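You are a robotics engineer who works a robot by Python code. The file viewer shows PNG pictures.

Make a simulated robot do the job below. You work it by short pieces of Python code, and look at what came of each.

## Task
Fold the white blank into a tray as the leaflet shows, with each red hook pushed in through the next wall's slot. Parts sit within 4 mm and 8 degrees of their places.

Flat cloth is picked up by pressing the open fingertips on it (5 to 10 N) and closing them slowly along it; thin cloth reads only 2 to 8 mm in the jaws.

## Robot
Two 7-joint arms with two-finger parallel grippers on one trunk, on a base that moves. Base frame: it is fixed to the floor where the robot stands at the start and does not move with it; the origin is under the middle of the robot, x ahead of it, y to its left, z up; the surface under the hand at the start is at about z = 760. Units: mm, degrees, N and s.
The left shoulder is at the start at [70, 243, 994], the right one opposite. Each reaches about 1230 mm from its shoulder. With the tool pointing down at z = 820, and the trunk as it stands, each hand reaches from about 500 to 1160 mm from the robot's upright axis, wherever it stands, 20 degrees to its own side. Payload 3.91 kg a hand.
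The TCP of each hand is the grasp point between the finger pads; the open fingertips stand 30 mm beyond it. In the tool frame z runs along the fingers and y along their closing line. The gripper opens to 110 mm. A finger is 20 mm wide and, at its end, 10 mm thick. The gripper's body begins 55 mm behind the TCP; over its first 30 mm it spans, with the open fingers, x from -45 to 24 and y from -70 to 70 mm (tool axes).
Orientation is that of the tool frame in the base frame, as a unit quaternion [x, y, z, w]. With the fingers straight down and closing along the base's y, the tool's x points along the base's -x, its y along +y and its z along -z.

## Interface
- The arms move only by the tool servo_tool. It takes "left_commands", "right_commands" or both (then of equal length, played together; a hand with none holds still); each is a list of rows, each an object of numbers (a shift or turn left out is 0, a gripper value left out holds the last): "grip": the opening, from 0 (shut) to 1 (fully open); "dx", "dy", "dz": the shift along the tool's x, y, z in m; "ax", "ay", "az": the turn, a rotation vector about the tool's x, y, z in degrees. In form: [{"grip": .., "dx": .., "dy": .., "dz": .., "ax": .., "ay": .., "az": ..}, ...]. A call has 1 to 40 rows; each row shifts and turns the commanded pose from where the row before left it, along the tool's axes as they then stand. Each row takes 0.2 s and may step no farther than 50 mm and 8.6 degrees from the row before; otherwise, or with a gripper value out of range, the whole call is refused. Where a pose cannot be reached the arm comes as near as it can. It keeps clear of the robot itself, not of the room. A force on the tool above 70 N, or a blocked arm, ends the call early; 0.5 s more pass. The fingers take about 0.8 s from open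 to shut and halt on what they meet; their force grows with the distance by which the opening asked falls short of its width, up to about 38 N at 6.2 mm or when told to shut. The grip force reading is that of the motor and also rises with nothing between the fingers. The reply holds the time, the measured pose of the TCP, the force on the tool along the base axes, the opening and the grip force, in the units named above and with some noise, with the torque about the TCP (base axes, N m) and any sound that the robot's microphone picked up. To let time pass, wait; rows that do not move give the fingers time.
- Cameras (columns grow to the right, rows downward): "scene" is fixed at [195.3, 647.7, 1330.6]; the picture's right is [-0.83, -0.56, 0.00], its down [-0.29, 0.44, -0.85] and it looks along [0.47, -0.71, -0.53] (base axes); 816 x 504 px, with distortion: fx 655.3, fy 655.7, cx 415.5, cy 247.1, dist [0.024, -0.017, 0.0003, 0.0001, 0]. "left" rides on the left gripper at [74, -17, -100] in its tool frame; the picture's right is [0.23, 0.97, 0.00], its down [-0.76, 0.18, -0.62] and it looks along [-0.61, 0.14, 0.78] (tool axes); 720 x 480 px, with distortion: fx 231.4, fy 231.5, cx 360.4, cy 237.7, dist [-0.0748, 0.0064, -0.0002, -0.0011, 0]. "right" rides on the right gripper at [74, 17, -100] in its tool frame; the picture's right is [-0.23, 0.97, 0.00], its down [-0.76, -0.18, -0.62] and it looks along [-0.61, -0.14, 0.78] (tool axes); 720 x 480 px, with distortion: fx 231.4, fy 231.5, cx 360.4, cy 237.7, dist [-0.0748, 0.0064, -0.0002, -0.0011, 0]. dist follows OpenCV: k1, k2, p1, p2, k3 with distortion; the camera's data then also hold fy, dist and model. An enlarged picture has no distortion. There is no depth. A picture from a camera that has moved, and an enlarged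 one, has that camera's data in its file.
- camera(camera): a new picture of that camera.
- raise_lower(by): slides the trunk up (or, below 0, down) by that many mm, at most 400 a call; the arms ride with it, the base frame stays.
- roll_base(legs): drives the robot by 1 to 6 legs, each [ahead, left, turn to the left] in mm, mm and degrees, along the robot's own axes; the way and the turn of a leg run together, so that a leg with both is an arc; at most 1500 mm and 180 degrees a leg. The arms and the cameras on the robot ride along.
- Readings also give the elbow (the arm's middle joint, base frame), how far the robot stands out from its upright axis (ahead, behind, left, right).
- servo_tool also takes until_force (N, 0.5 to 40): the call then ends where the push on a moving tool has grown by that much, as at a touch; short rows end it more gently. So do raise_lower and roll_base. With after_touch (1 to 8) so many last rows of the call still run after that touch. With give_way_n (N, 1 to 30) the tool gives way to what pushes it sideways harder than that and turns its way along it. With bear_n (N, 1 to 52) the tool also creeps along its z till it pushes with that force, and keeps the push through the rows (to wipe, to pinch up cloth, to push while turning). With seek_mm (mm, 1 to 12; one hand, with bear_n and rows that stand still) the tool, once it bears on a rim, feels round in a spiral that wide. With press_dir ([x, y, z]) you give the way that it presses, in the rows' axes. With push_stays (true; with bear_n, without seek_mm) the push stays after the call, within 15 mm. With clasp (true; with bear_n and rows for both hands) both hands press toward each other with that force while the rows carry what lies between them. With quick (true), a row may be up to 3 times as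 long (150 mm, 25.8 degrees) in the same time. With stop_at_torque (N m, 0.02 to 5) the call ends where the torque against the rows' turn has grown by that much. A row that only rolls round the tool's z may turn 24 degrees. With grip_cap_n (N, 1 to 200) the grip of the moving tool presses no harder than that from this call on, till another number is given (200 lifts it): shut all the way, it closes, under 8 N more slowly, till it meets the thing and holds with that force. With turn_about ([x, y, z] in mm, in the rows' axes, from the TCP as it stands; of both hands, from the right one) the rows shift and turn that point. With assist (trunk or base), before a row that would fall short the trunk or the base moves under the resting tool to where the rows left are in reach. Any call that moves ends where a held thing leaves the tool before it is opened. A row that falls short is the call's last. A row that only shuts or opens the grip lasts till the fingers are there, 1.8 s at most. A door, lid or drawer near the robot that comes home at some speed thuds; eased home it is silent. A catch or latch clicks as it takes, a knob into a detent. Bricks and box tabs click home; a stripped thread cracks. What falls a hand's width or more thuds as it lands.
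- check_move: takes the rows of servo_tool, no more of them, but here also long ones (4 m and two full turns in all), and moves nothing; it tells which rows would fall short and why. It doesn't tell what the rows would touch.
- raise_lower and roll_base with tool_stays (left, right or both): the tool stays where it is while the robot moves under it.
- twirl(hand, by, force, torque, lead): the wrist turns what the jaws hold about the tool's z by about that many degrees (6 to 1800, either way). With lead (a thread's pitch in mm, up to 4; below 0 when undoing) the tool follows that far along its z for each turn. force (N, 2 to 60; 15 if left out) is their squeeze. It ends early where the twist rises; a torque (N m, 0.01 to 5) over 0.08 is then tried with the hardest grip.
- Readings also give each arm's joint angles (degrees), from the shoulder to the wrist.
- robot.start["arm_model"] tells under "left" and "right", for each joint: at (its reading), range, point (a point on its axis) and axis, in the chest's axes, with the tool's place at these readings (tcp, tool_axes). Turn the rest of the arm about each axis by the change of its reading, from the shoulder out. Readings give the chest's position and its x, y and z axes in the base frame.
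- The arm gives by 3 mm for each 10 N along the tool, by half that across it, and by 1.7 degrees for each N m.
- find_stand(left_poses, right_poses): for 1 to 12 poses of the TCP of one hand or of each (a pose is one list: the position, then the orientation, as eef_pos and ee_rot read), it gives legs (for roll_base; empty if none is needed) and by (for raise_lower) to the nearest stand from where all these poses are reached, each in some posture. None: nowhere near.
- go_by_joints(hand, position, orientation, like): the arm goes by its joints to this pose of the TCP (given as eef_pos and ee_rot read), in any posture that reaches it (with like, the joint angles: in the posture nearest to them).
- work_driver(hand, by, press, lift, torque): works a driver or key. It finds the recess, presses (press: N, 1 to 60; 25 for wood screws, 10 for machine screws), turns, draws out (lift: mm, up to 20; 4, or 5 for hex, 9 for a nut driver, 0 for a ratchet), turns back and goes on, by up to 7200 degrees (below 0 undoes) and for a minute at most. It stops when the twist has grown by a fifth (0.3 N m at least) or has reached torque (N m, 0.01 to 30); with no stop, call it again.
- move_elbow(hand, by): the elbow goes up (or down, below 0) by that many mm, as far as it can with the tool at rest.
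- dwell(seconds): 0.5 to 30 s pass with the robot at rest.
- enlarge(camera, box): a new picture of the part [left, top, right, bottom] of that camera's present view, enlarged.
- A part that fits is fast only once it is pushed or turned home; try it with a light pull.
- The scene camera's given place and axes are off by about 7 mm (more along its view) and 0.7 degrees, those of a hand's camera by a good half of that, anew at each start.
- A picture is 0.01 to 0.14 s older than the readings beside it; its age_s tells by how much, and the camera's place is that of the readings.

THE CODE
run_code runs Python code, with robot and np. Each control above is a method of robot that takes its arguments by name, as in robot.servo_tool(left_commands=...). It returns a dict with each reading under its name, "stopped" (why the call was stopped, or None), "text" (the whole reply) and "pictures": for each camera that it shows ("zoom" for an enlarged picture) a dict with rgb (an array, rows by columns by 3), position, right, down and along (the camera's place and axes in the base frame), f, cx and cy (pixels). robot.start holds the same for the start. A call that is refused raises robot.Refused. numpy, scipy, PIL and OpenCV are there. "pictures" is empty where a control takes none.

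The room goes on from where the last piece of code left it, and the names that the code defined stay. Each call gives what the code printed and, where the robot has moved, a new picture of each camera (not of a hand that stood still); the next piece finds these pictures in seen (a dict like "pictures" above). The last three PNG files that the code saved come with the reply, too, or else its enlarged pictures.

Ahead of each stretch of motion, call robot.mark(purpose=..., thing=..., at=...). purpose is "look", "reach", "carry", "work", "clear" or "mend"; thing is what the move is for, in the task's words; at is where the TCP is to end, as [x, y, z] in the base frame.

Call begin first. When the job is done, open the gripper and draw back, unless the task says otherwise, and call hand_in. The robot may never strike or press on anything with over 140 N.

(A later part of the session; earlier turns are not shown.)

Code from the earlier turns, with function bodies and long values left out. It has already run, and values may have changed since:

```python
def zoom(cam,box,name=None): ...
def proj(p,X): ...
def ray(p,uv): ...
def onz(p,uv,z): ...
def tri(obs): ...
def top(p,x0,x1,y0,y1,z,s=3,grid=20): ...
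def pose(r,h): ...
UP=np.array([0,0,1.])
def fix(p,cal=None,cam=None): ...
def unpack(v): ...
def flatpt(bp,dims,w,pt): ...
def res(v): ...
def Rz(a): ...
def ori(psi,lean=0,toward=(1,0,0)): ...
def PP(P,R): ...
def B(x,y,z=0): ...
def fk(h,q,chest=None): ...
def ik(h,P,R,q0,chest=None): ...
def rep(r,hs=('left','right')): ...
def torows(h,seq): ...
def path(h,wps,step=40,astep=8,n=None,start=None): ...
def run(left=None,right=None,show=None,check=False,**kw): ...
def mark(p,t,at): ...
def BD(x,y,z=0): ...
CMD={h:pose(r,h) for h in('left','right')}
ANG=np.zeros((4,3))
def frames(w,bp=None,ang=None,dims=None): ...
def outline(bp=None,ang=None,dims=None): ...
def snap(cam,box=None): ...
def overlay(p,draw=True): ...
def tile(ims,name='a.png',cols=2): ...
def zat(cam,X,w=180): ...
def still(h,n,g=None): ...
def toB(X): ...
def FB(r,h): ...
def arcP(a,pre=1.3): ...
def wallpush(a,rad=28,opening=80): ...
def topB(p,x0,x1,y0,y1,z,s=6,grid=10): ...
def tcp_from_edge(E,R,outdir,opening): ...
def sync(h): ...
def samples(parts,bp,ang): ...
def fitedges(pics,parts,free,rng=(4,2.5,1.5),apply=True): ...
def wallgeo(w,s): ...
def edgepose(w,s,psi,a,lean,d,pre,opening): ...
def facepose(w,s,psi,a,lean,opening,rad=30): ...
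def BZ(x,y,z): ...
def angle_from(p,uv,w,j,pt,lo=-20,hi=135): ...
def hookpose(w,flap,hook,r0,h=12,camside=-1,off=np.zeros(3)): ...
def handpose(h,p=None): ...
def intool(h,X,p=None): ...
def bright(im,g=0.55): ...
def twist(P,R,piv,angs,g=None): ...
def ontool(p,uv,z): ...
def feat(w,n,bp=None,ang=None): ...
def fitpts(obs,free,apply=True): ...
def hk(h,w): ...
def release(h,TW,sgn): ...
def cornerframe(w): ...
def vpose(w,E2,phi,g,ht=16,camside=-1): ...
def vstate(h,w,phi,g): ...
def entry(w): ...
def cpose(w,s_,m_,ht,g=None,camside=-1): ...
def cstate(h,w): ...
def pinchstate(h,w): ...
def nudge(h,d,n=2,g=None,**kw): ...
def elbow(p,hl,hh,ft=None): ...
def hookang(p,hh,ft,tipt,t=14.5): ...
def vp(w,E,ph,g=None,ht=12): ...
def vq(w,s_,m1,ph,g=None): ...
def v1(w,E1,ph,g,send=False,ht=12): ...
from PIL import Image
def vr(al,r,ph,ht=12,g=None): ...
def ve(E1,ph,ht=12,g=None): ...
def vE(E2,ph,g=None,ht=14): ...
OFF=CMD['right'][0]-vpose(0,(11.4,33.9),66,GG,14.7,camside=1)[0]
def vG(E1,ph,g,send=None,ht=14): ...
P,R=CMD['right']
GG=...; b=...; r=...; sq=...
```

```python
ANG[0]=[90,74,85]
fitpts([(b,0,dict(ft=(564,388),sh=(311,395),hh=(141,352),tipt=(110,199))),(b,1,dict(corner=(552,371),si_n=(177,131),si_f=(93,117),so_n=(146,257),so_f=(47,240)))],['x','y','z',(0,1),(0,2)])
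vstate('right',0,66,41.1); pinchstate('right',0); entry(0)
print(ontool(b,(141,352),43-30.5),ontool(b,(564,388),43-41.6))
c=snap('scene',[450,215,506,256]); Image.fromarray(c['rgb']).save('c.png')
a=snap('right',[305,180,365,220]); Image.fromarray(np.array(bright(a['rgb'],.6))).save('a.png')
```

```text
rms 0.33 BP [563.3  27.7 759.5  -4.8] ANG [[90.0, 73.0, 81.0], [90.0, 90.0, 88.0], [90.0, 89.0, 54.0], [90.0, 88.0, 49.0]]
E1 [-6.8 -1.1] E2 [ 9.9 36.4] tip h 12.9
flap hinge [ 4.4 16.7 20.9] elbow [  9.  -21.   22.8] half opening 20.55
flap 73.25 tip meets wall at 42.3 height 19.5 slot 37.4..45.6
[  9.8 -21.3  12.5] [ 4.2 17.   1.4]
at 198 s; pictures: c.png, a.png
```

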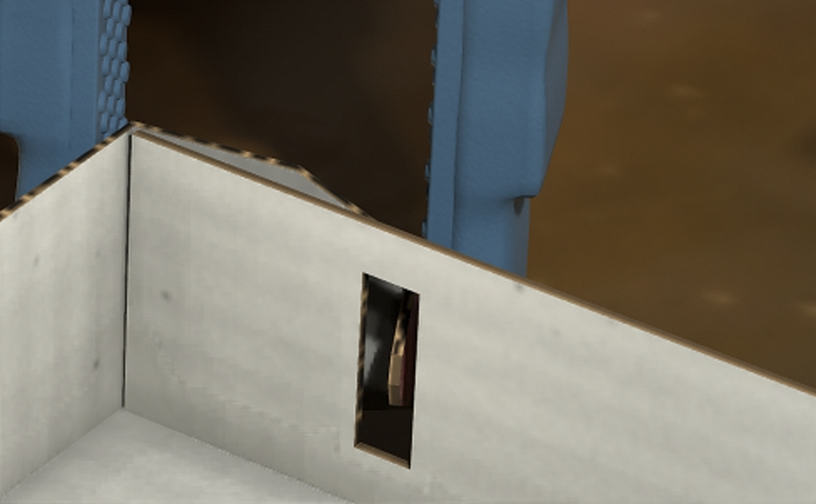

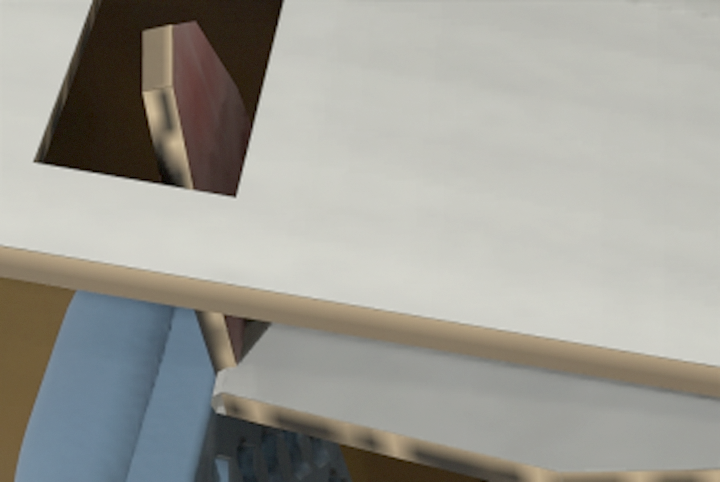

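```python
P,R=CMD['right']
r=run(right=[(P,R,38.0),(P,R,None)]+twist(P,R,[7,19,0],[3,6,9]))
b=snap('right',[300,155,420,235]); Image.fromarray(np.array(bright(b['rgb'],.7))).save('b.png')
c=snap('scene',[450,215,506,256]); Image.fromarray(c['rgb']).save('c.png')
```

```text
> right joints allow a turn about the tool's z of: [40.0, -330.0]
t=199.5 right P [ 610.9 -128.7  803.2] P-cmd [-1.9  0.2  2.1] rot err [-0.2 -0.   0.1] F [0.1 0.8 3.4] M [-0.02, -0.05, -0.02] open 39.1 gf 9.1
at 200 s; pictures: scene, right, b.png, c.png
```

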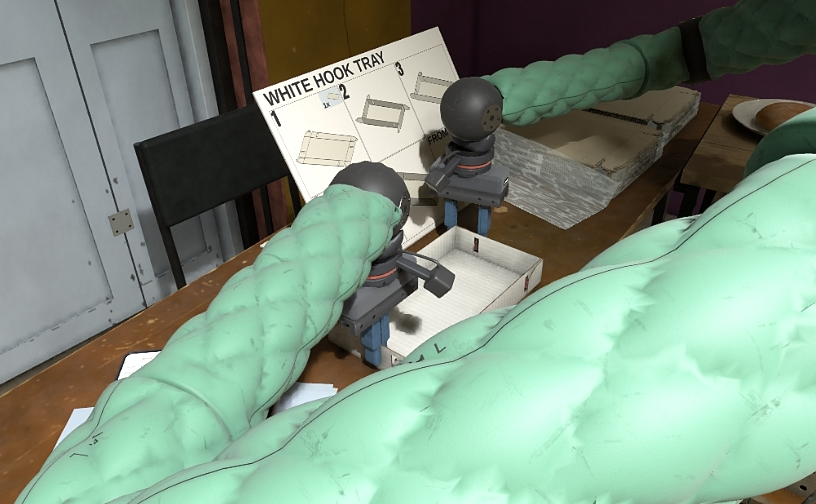

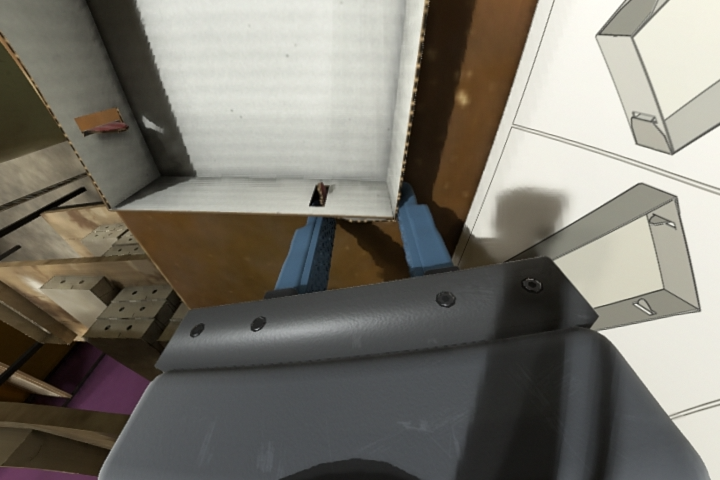

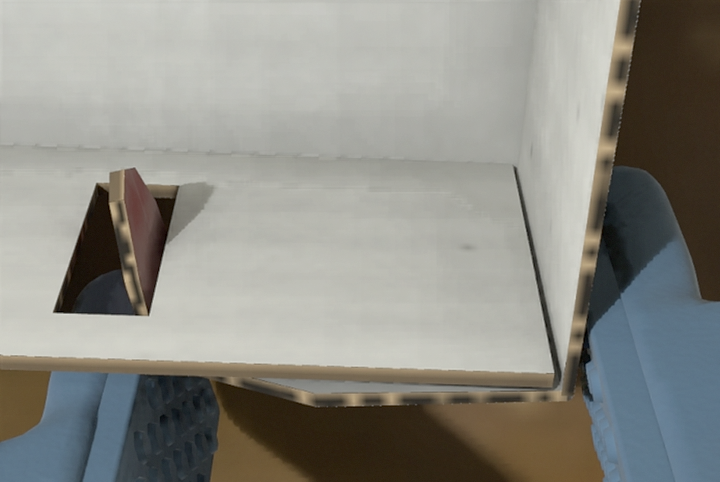

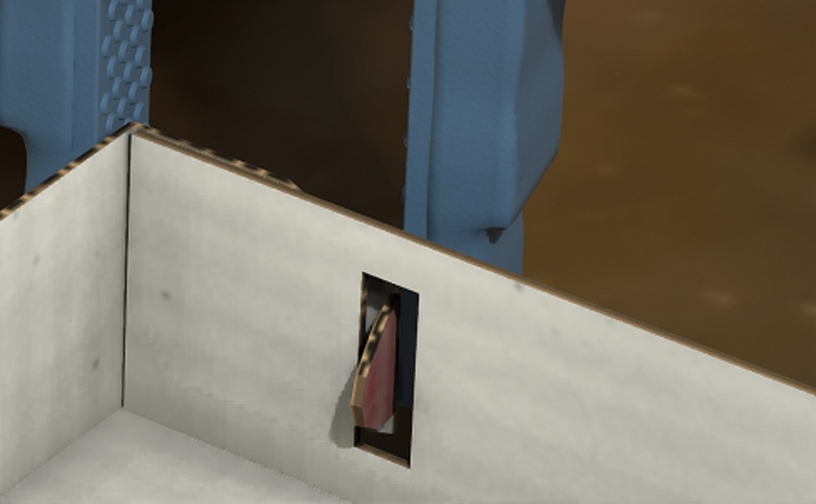

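```python
ANG[0]=[90,82,85]
fitpts([(b,0,dict(ft=(567,394),sh=(314,400),tipt=(117,203))),(b,1,dict(corner=(552,380),si_n=(177,191),si_f=(95,188),so_n=(145,322),so_f=(50,319)))],['x','y','z',(0,1),(0,2)])
vstate('right',0,75,39.1); pinchstate('right',0)
```

```text
rms 0.25 BP [563.1  28.4 759.3  -4.8] ANG [[90.0, 81.0, 83.0], [90.0, 90.0, 88.0], [90.0, 89.0, 54.0], [90.0, 88.0, 49.0]]
E1 [-6.9 -0.8] E2 [ 3.3 36.9] tip h 12.8
flap hinge [ 3.6 17.  20.7] elbow [  7.8 -20.8  22.8] half opening 19.55
at 200 s; pictures: none, as the robot has not moved
```

```python
P,R=CMD['right']
r=run(right=twist(P,R,[6,18,0],[3,6,8.2]))
b=snap('right',[300,155,420,235]); Image.fromarray(np.array(bright(b['rgb'],.7))).save('b.png')
c=snap('scene',[450,215,506,256]); Image.fromarray(c['rgb']).save('c.png')
```

```text
> right joints allow a turn about the tool's z of: [30.0, -340.0]
  > heard: click
t=200.5 right P [ 611.1 -127.2  803.1] P-cmd [-0.6 -0.8  2. ] rot err [0.  0.  0.4] F [-0.7 -0.4 -0.3] M [-0.1, 0.19, 0.18] open 38.5 gf 7.0
at 201 s; pictures: scene, right, b.png, c.png
```

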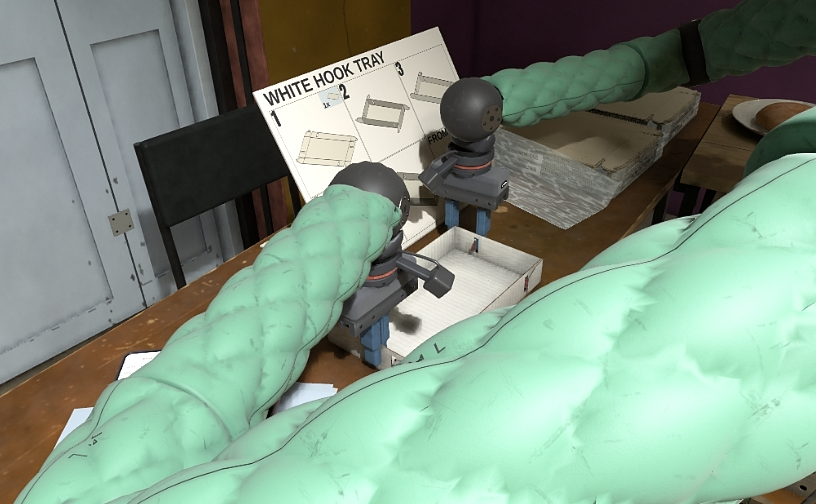

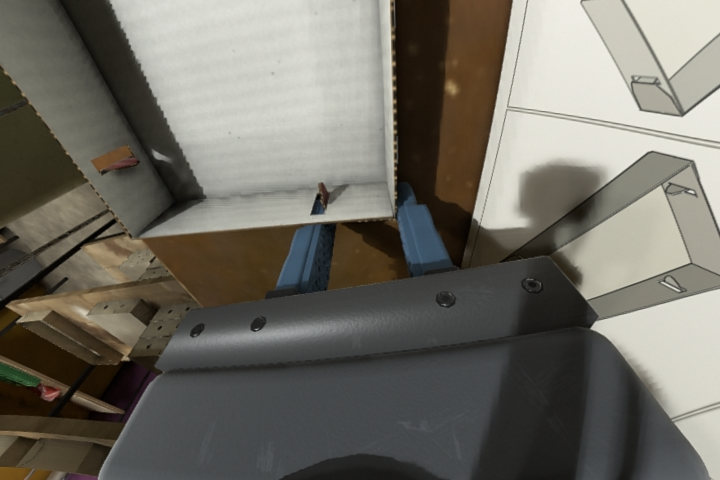

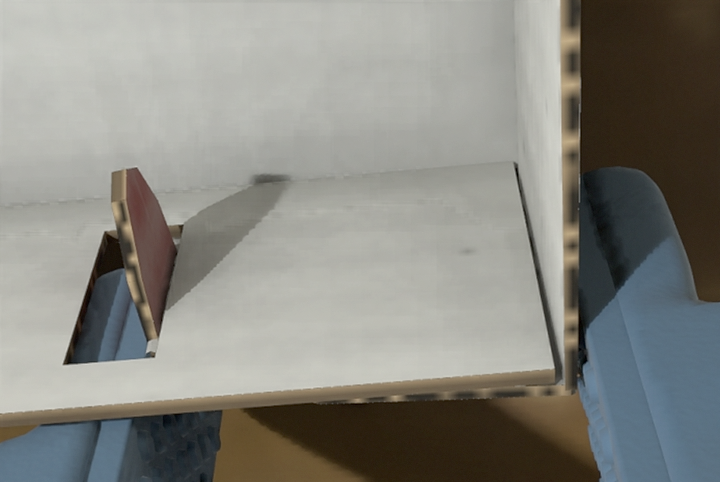

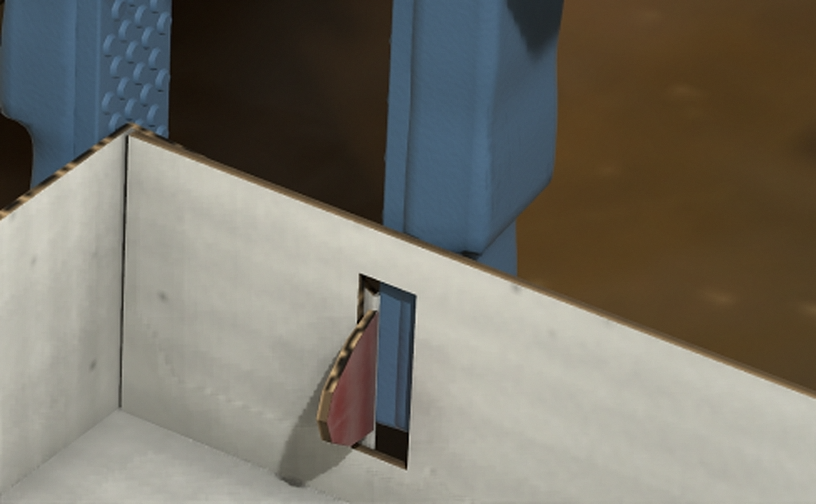

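```python
ANG[0]=[90,89,84]
fitpts([(b,0,dict(ft=(567,388),tipt=(119,204))),(b,1,dict(corner=(553,376),si_n=(182,231),si_f=(104,237),so_n=(153,364),so_f=(60,371)))],['x','y','z',(0,2)])
l=snap('left'); Image.fromarray(overlay(l)).save('a.png')
z=snap('left',[320,60,470,200]); Image.fromarray(np.array(bright(overlay(z),.6))).save('b.png')
z2=snap('right',[520,0,720,320]); Image.fromarray(z2['rgb']).save('c.png')
O,s,m=cornerframe(3); P=handpose('left')[0]-O; print(P@s,P@m,P[2]-30, handpose('left')[0]-CMD['left'][0])
print(np.degrees((cpose(3,0,0,14)[1]*CMD['left'][1].inv()).as_rotvec()))
```

```text
rms 0.25 BP [562.8  27.5 758.9  -4.8] ANG [[90.0, 89.0, 82.0], [90.0, 90.0, 88.0], [90.0, 89.0, 54.0], [90.0, 88.0, 49.0]]
-82.8069140808429 0.7054103200778465 14.852764062333563 [ 0.8 -1.3 -1. ]
[  0.   -0.  -90.1]
at 201 s; pictures: a.png, b.png, c.png
```

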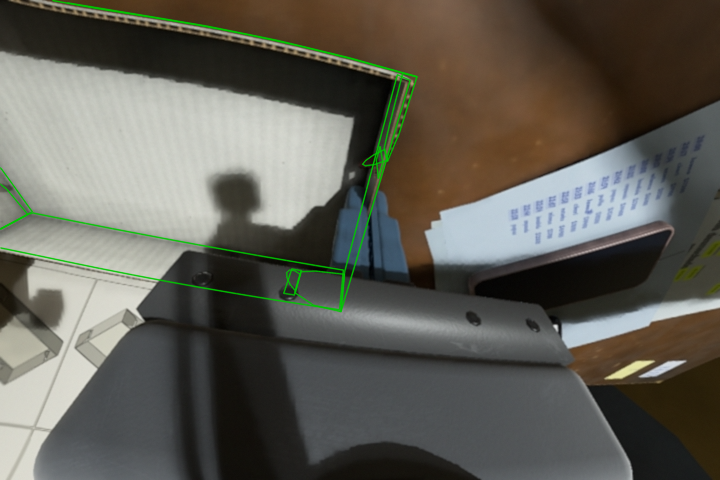

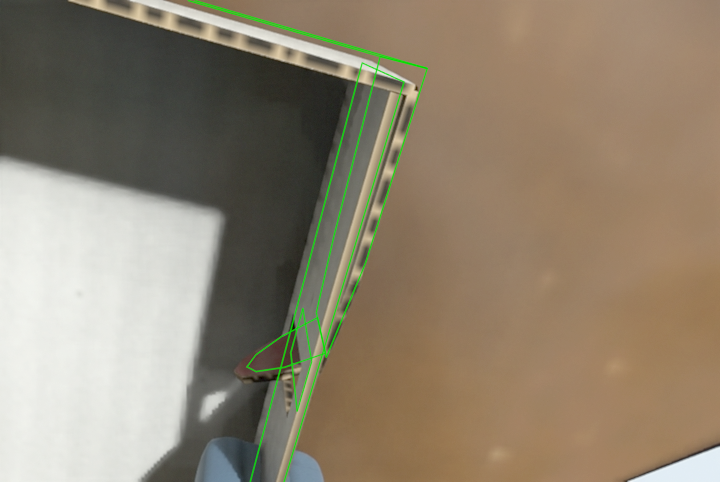

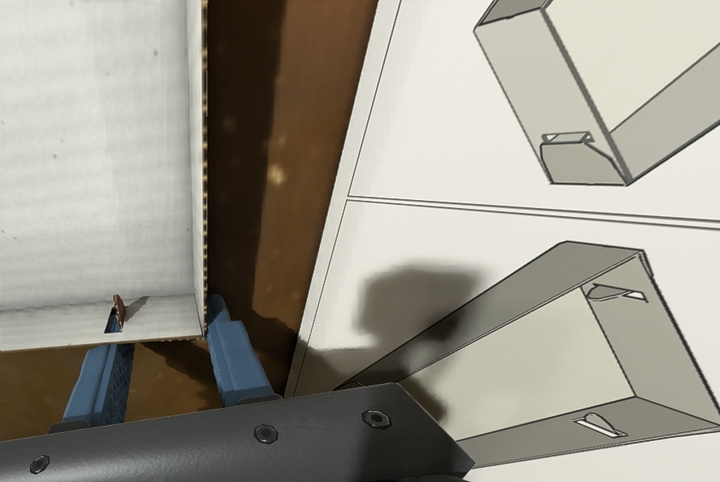

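```python
O,s,m=cornerframe(3); P,R=CMD['left']; P0=P+m*1.0
T=P0+s*65+m*23.5-UP*1.5
mark('reach','far-left red hook',T)
r=run(left=[(P,R,58)]+path('left',[(P0+s*48+m*22.5,R),(T,R)],step=25))
z=snap('left',[290,175,410,255]); Image.fromarray(np.array(bright(z['rgb'],.7))).save('b.png')
```

```text
> left joints allow a turn about the tool's z of: [240.0, -120.0]
t=202.5 left P [633.4 136.4 804.3] P-cmd [ 1.5 -2.6  1. ] rot err [-0.1 -0.2 -0.1] F [ 0.8  0.1 -0.2] M [0.0, -0.01, 0.0] open 58.4 gf 0.0
at 202 s; pictures: scene, left, b.png
```

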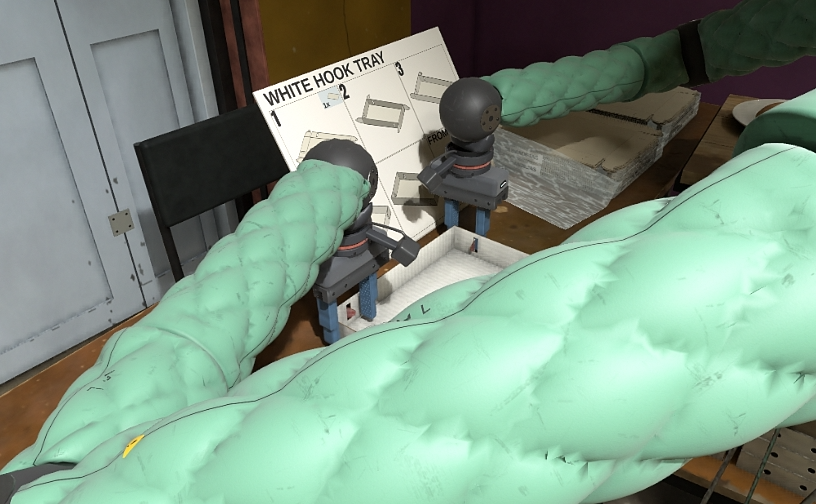

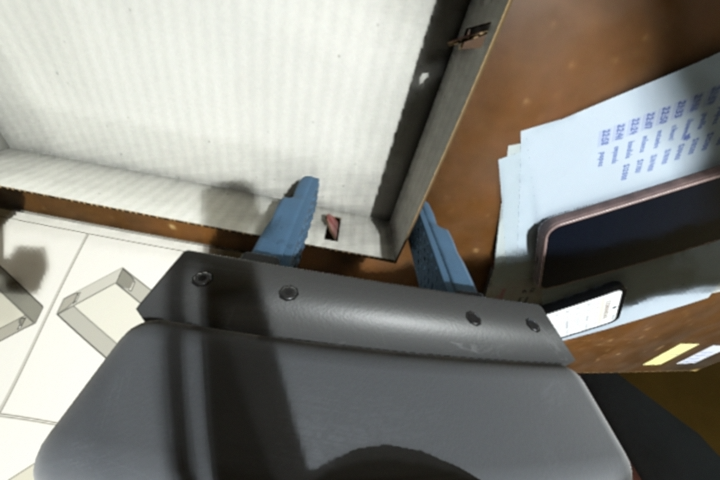

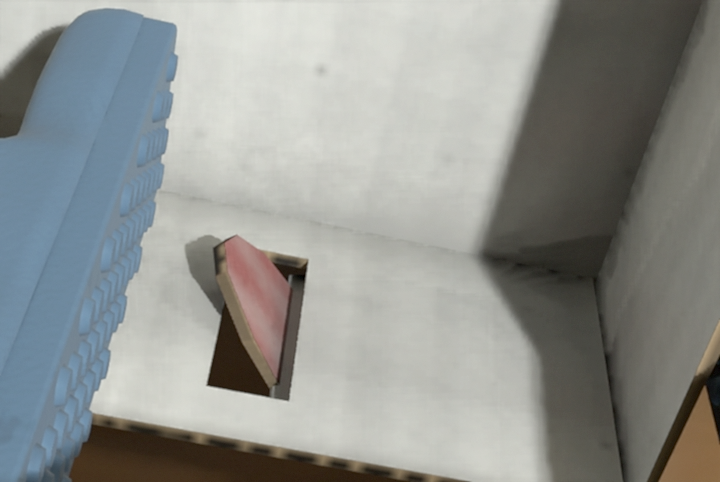

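```python
fitpts([(z,3,dict(tipt=(221,273))),(z,0,dict(si_n=(306,265),so_n=(287,406),so_f=(205,391)))],['x','y','z',(3,2)])
O,s,m=cornerframe(3); P=handpose('left')[0]-O; print(P@s,P@m,P[2]-30)
print(intool('left',feat(3,'tip')))
Image.fromarray(np.array(bright(overlay(z),.9))).save('b.png')
c=snap('scene',[325,290,385,330]); Image.fromarray(overlay(c)).save('c.png')
```

```text
rms 0.32 BP [569.2  26.8 759.4  -4.8] ANG [[90.0, 89.0, 82.0], [90.0, 90.0, 88.0], [90.0, 89.0, 54.0], [90.0, 88.0, 50.0]]
-23.659368548932402 25.07777599852849 15.615831454430008
[-14.7 -21.9  26.4]
at 202 s; pictures: b.png, c.png
```

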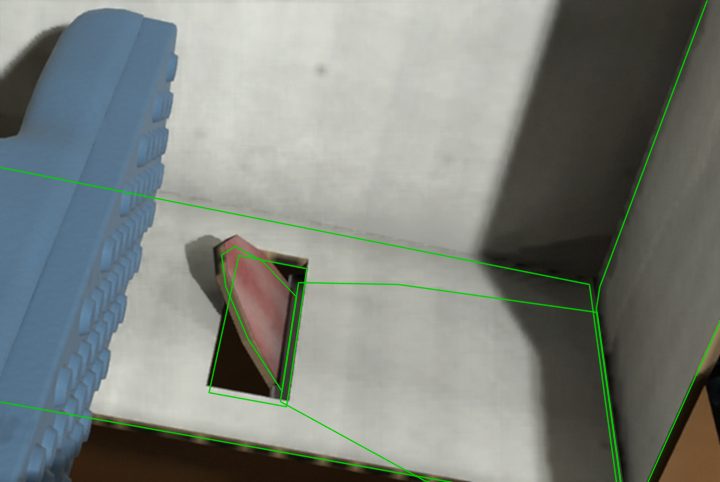

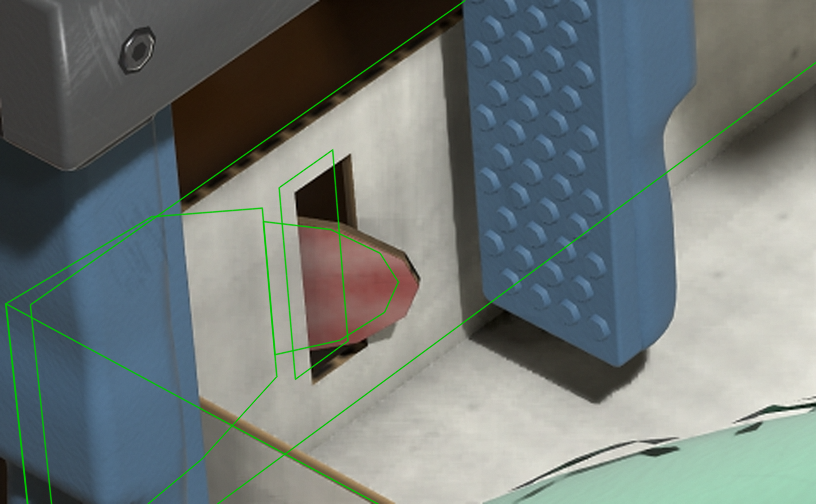

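```python
P,R=CMD['left']; T=P+s*8.5-m*2.2-UP*3
mark('work','far-left red hook',T)
r=run(left=[((P+T)/2,R,None),(T,R,None),(T,R,38.3),(T,R,None),(T,R,None)],grip_cap_n=12,show=['left','right'])
z=snap('left',[290,175,410,255]); Image.fromarray(np.array(bright(z['rgb'],.8))).save('b.png')
c=snap('scene',[320,288,380,328]); Image.fromarray(c['rgb']).save('c.png')
```

```text
> left joints allow a turn about the tool's z of: [240.0, -120.0]
t=204.7 left P [642.8 138.1 801.1] P-cmd [ 2.3 -2.4  0.8] rot err [-0.4 -0.2 -0.2] F [ 0.6 -1.8  1.3] M [0.02, 0.05, -0.24] open 47.2 gf 10.2
t=204.7 right P [ 611.8 -126.1  802. ] P-cmd [0.1 0.3 0.9] rot err [0.1 0.1 0.1] F [1.  1.5 0.7] M [0.03, 0.02, 0.03] open 38.7 gf 4.1
at 205 s; pictures: scene, left, b.png, c.png
```

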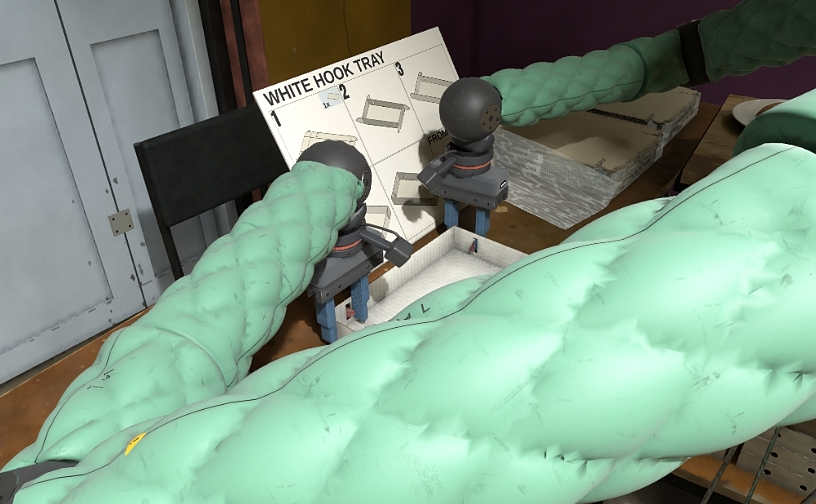

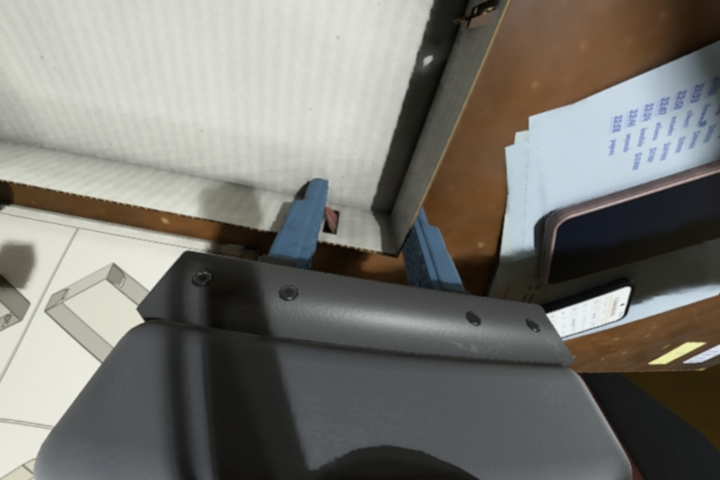

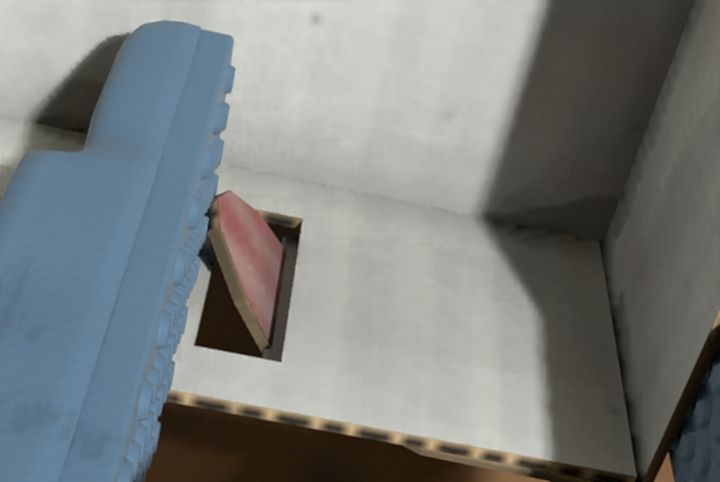

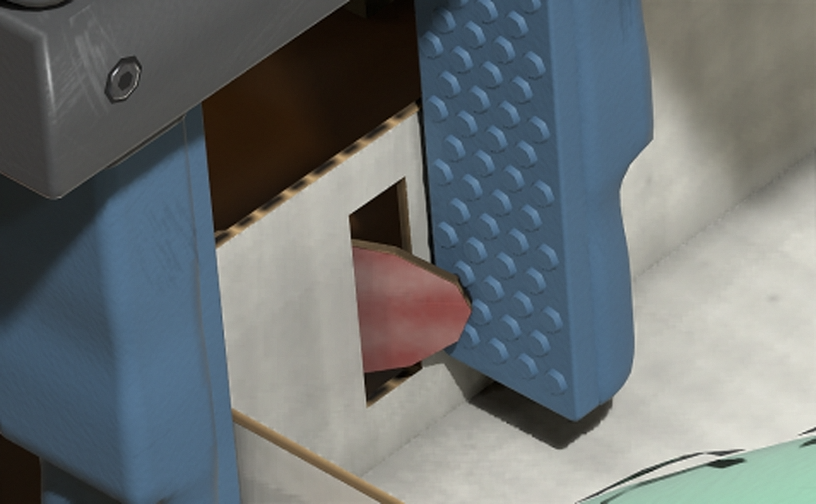

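```python
P,R=CMD['left']
mark('work','far-left red hook',P)
sq=twist(P,R,[-4,10,0],[-1.2,-2.4,-3.5]); 
r=run(left=sq+[sq[-1]]*2,show=['left','right'])
z=snap('left',[290,175,410,255]); Image.fromarray(np.array(bright(z['rgb'],.8))).save('b.png')
c=snap('scene',[320,288,380,328]); Image.fromarray(c['rgb']).save('c.png')
```

```text
> left joints allow a turn about the tool's z of: [250.0, -120.0]
t=205.8 left P [642.7 137.8 801. ] P-cmd [ 1.6 -2.4  0.7] rot err [-0.2 -0.6 -1.5] F [-2.3 -0.5  2.6] M [-0.05, -0.05, -0.84] open 47.7 gf 12.5
t=205.8 right P [ 613.  -125.4  802.8] P-cmd [1.3 1.  1.7] rot err [-0.   0.2 -0.1] F [2.1 0.2 1.5] M [0.01, 0.09, 0.01] open 38.7 gf 4.5
at 206 s; pictures: scene, b.png, c.png
```

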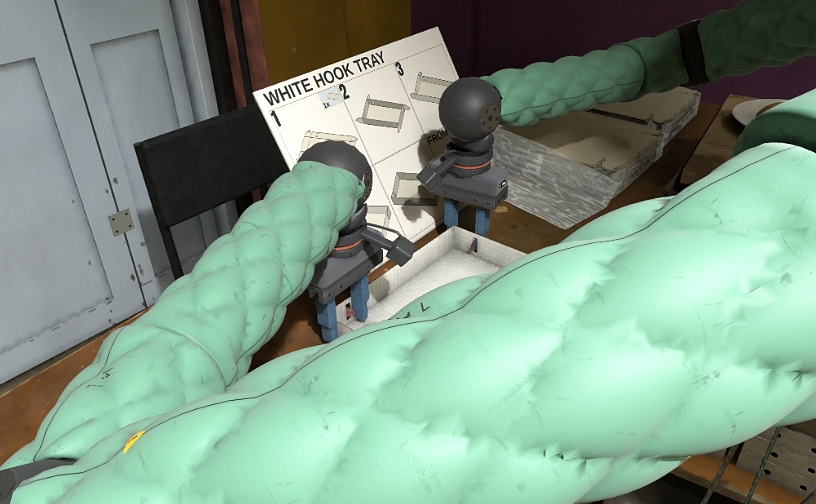

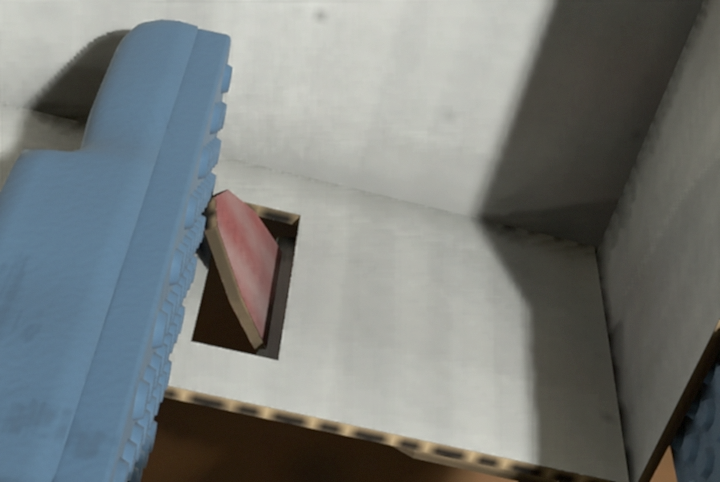

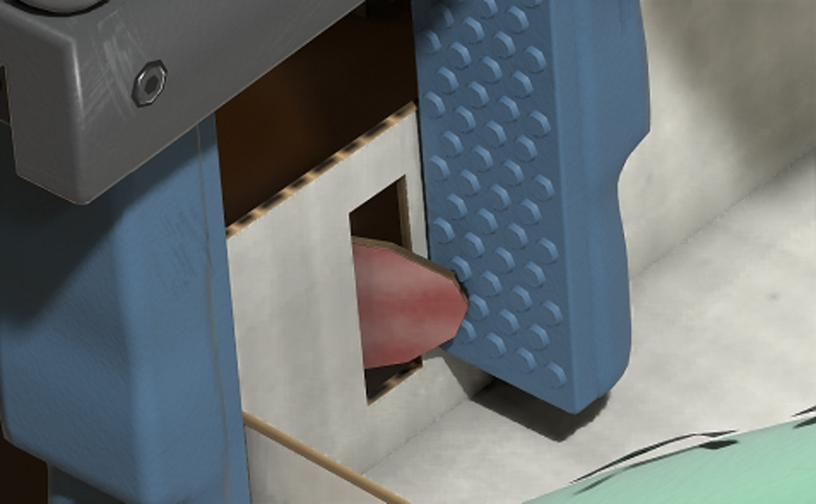

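```python
PL,RL=P,R; PR,RR=CMD['right']
TL=PL+[-20,0,130]; TR=PR+[-25,-25,130]
mark('clear','tray',TL)
r=run(left=[(PL,RL,None),(PL,RL,60)],right=[(PR,RR,None),(PR,RR,52)],grip_cap_n=200)
if r['left_opening']>55 and r['right_opening']>46:
    r=run(left=path('left',[(PL+[-4,0,42],RL),(TL,RL)],step=30),right=path('right',[(PR+[0,-8,42],RR),(TR,RR)],step=30))
robot.dwell(seconds=1.0)
```

```text
> left joints allow a turn about the tool's z of: [240.0, -120.0]
  > right joints allow a turn about the tool's z of: [30.0, -340.0]
t=206.5 left P [641.8 139.2 800. ] P-cmd [ 1.3 -1.3 -0.3] rot err [-0.3 -0.6 -0.2] F [-0.6  0.7 -0.4] M [-0.04, -0.02, -0.03] open 59.7 gf 0.1
t=206.5 right P [ 611.8 -125.7  802.8] P-cmd [0.1 0.7 1.7] rot err [-0.2 -0.4 -0.1] F [ 0.3 -0.5  0.1] M [0.02, 0.03, -0.04] open 52.9 gf 0.0
  > left joints allow a turn about the tool's z of: [240.0, -110.0]
  > right joints allow a turn about the tool's z of: [10.0, -330.0]
t=208.2 left P [621.2 138.4 930. ] P-cmd [ 0.7 -2.1 -0.3] rot err [-0.2 -0.4 -0.1] F [ 0.5 -0.3 -0.2] M [-0.02, 0.03, 0.01] open 59.7 gf 0.2
t=208.2 right P [ 586.8 -153.4  930.8] P-cmd [ 0.1 -2.  -0.3] rot err [-0.2 -0.5  0.1] F [-0.2 -1.1  0.7] M [0.01, -0.03, 0.01] open 52.9 gf 0.0
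at 209 s; pictures: scene, right, left
```

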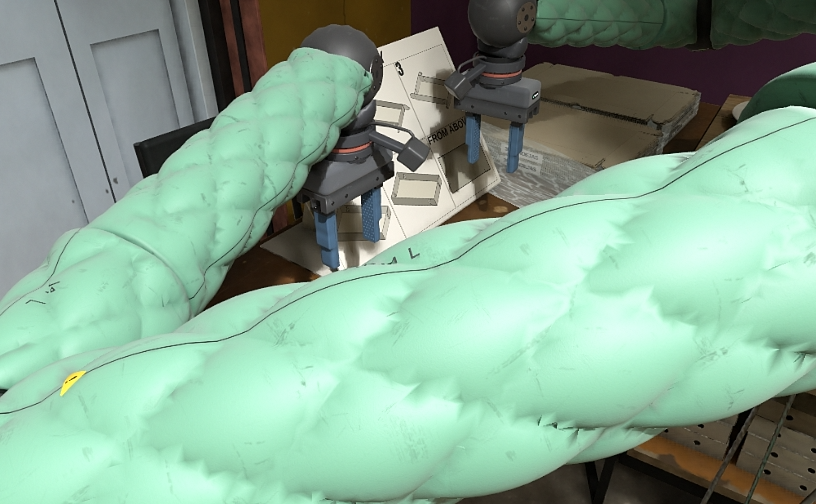

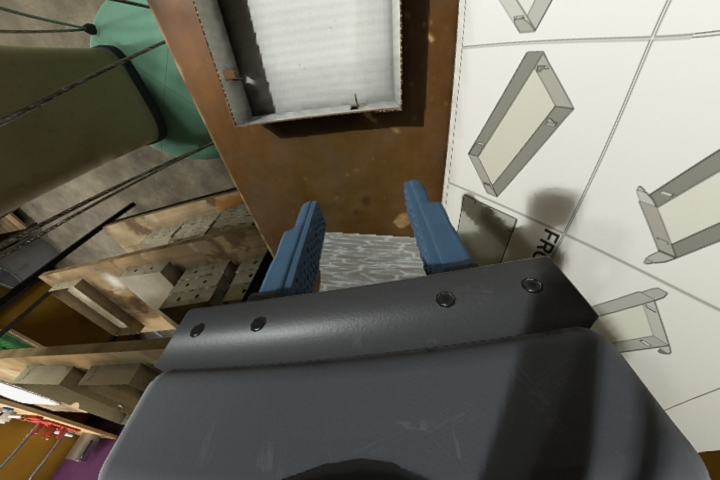

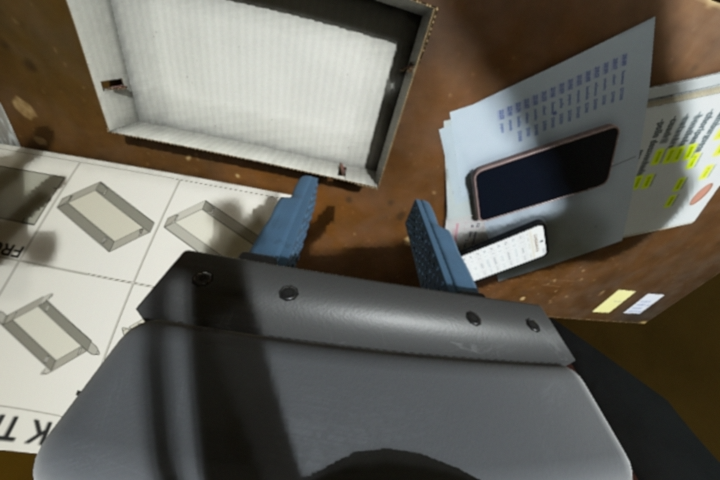

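```python
Z=[snap('right',[335,75,410,125]),snap('right',[185,55,305,135]),snap('left',[335,0,470,90]),snap('left',[315,145,390,195])]
ims=[np.array(bright(p['rgb'],.65)) for p in Z]
Image.fromarray(np.vstack([np.hstack(ims[:2]),np.hstack(ims[2:])])).save('a.png')
```

```text
at 209 s; pictures: a.png
```

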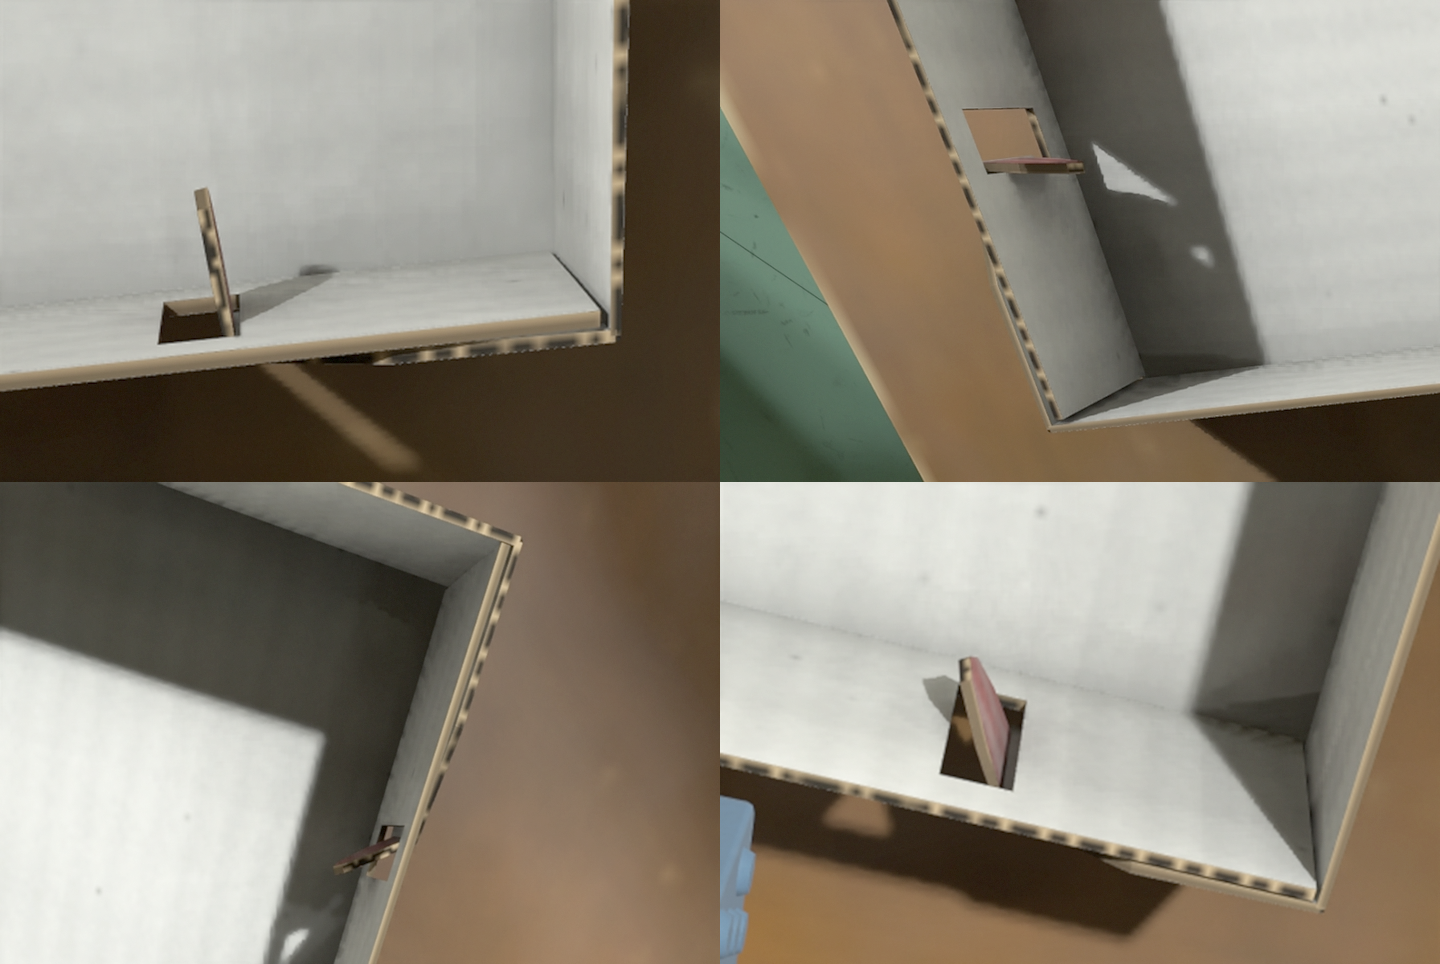

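Request:
hand_in()

```text
Handed in.
```

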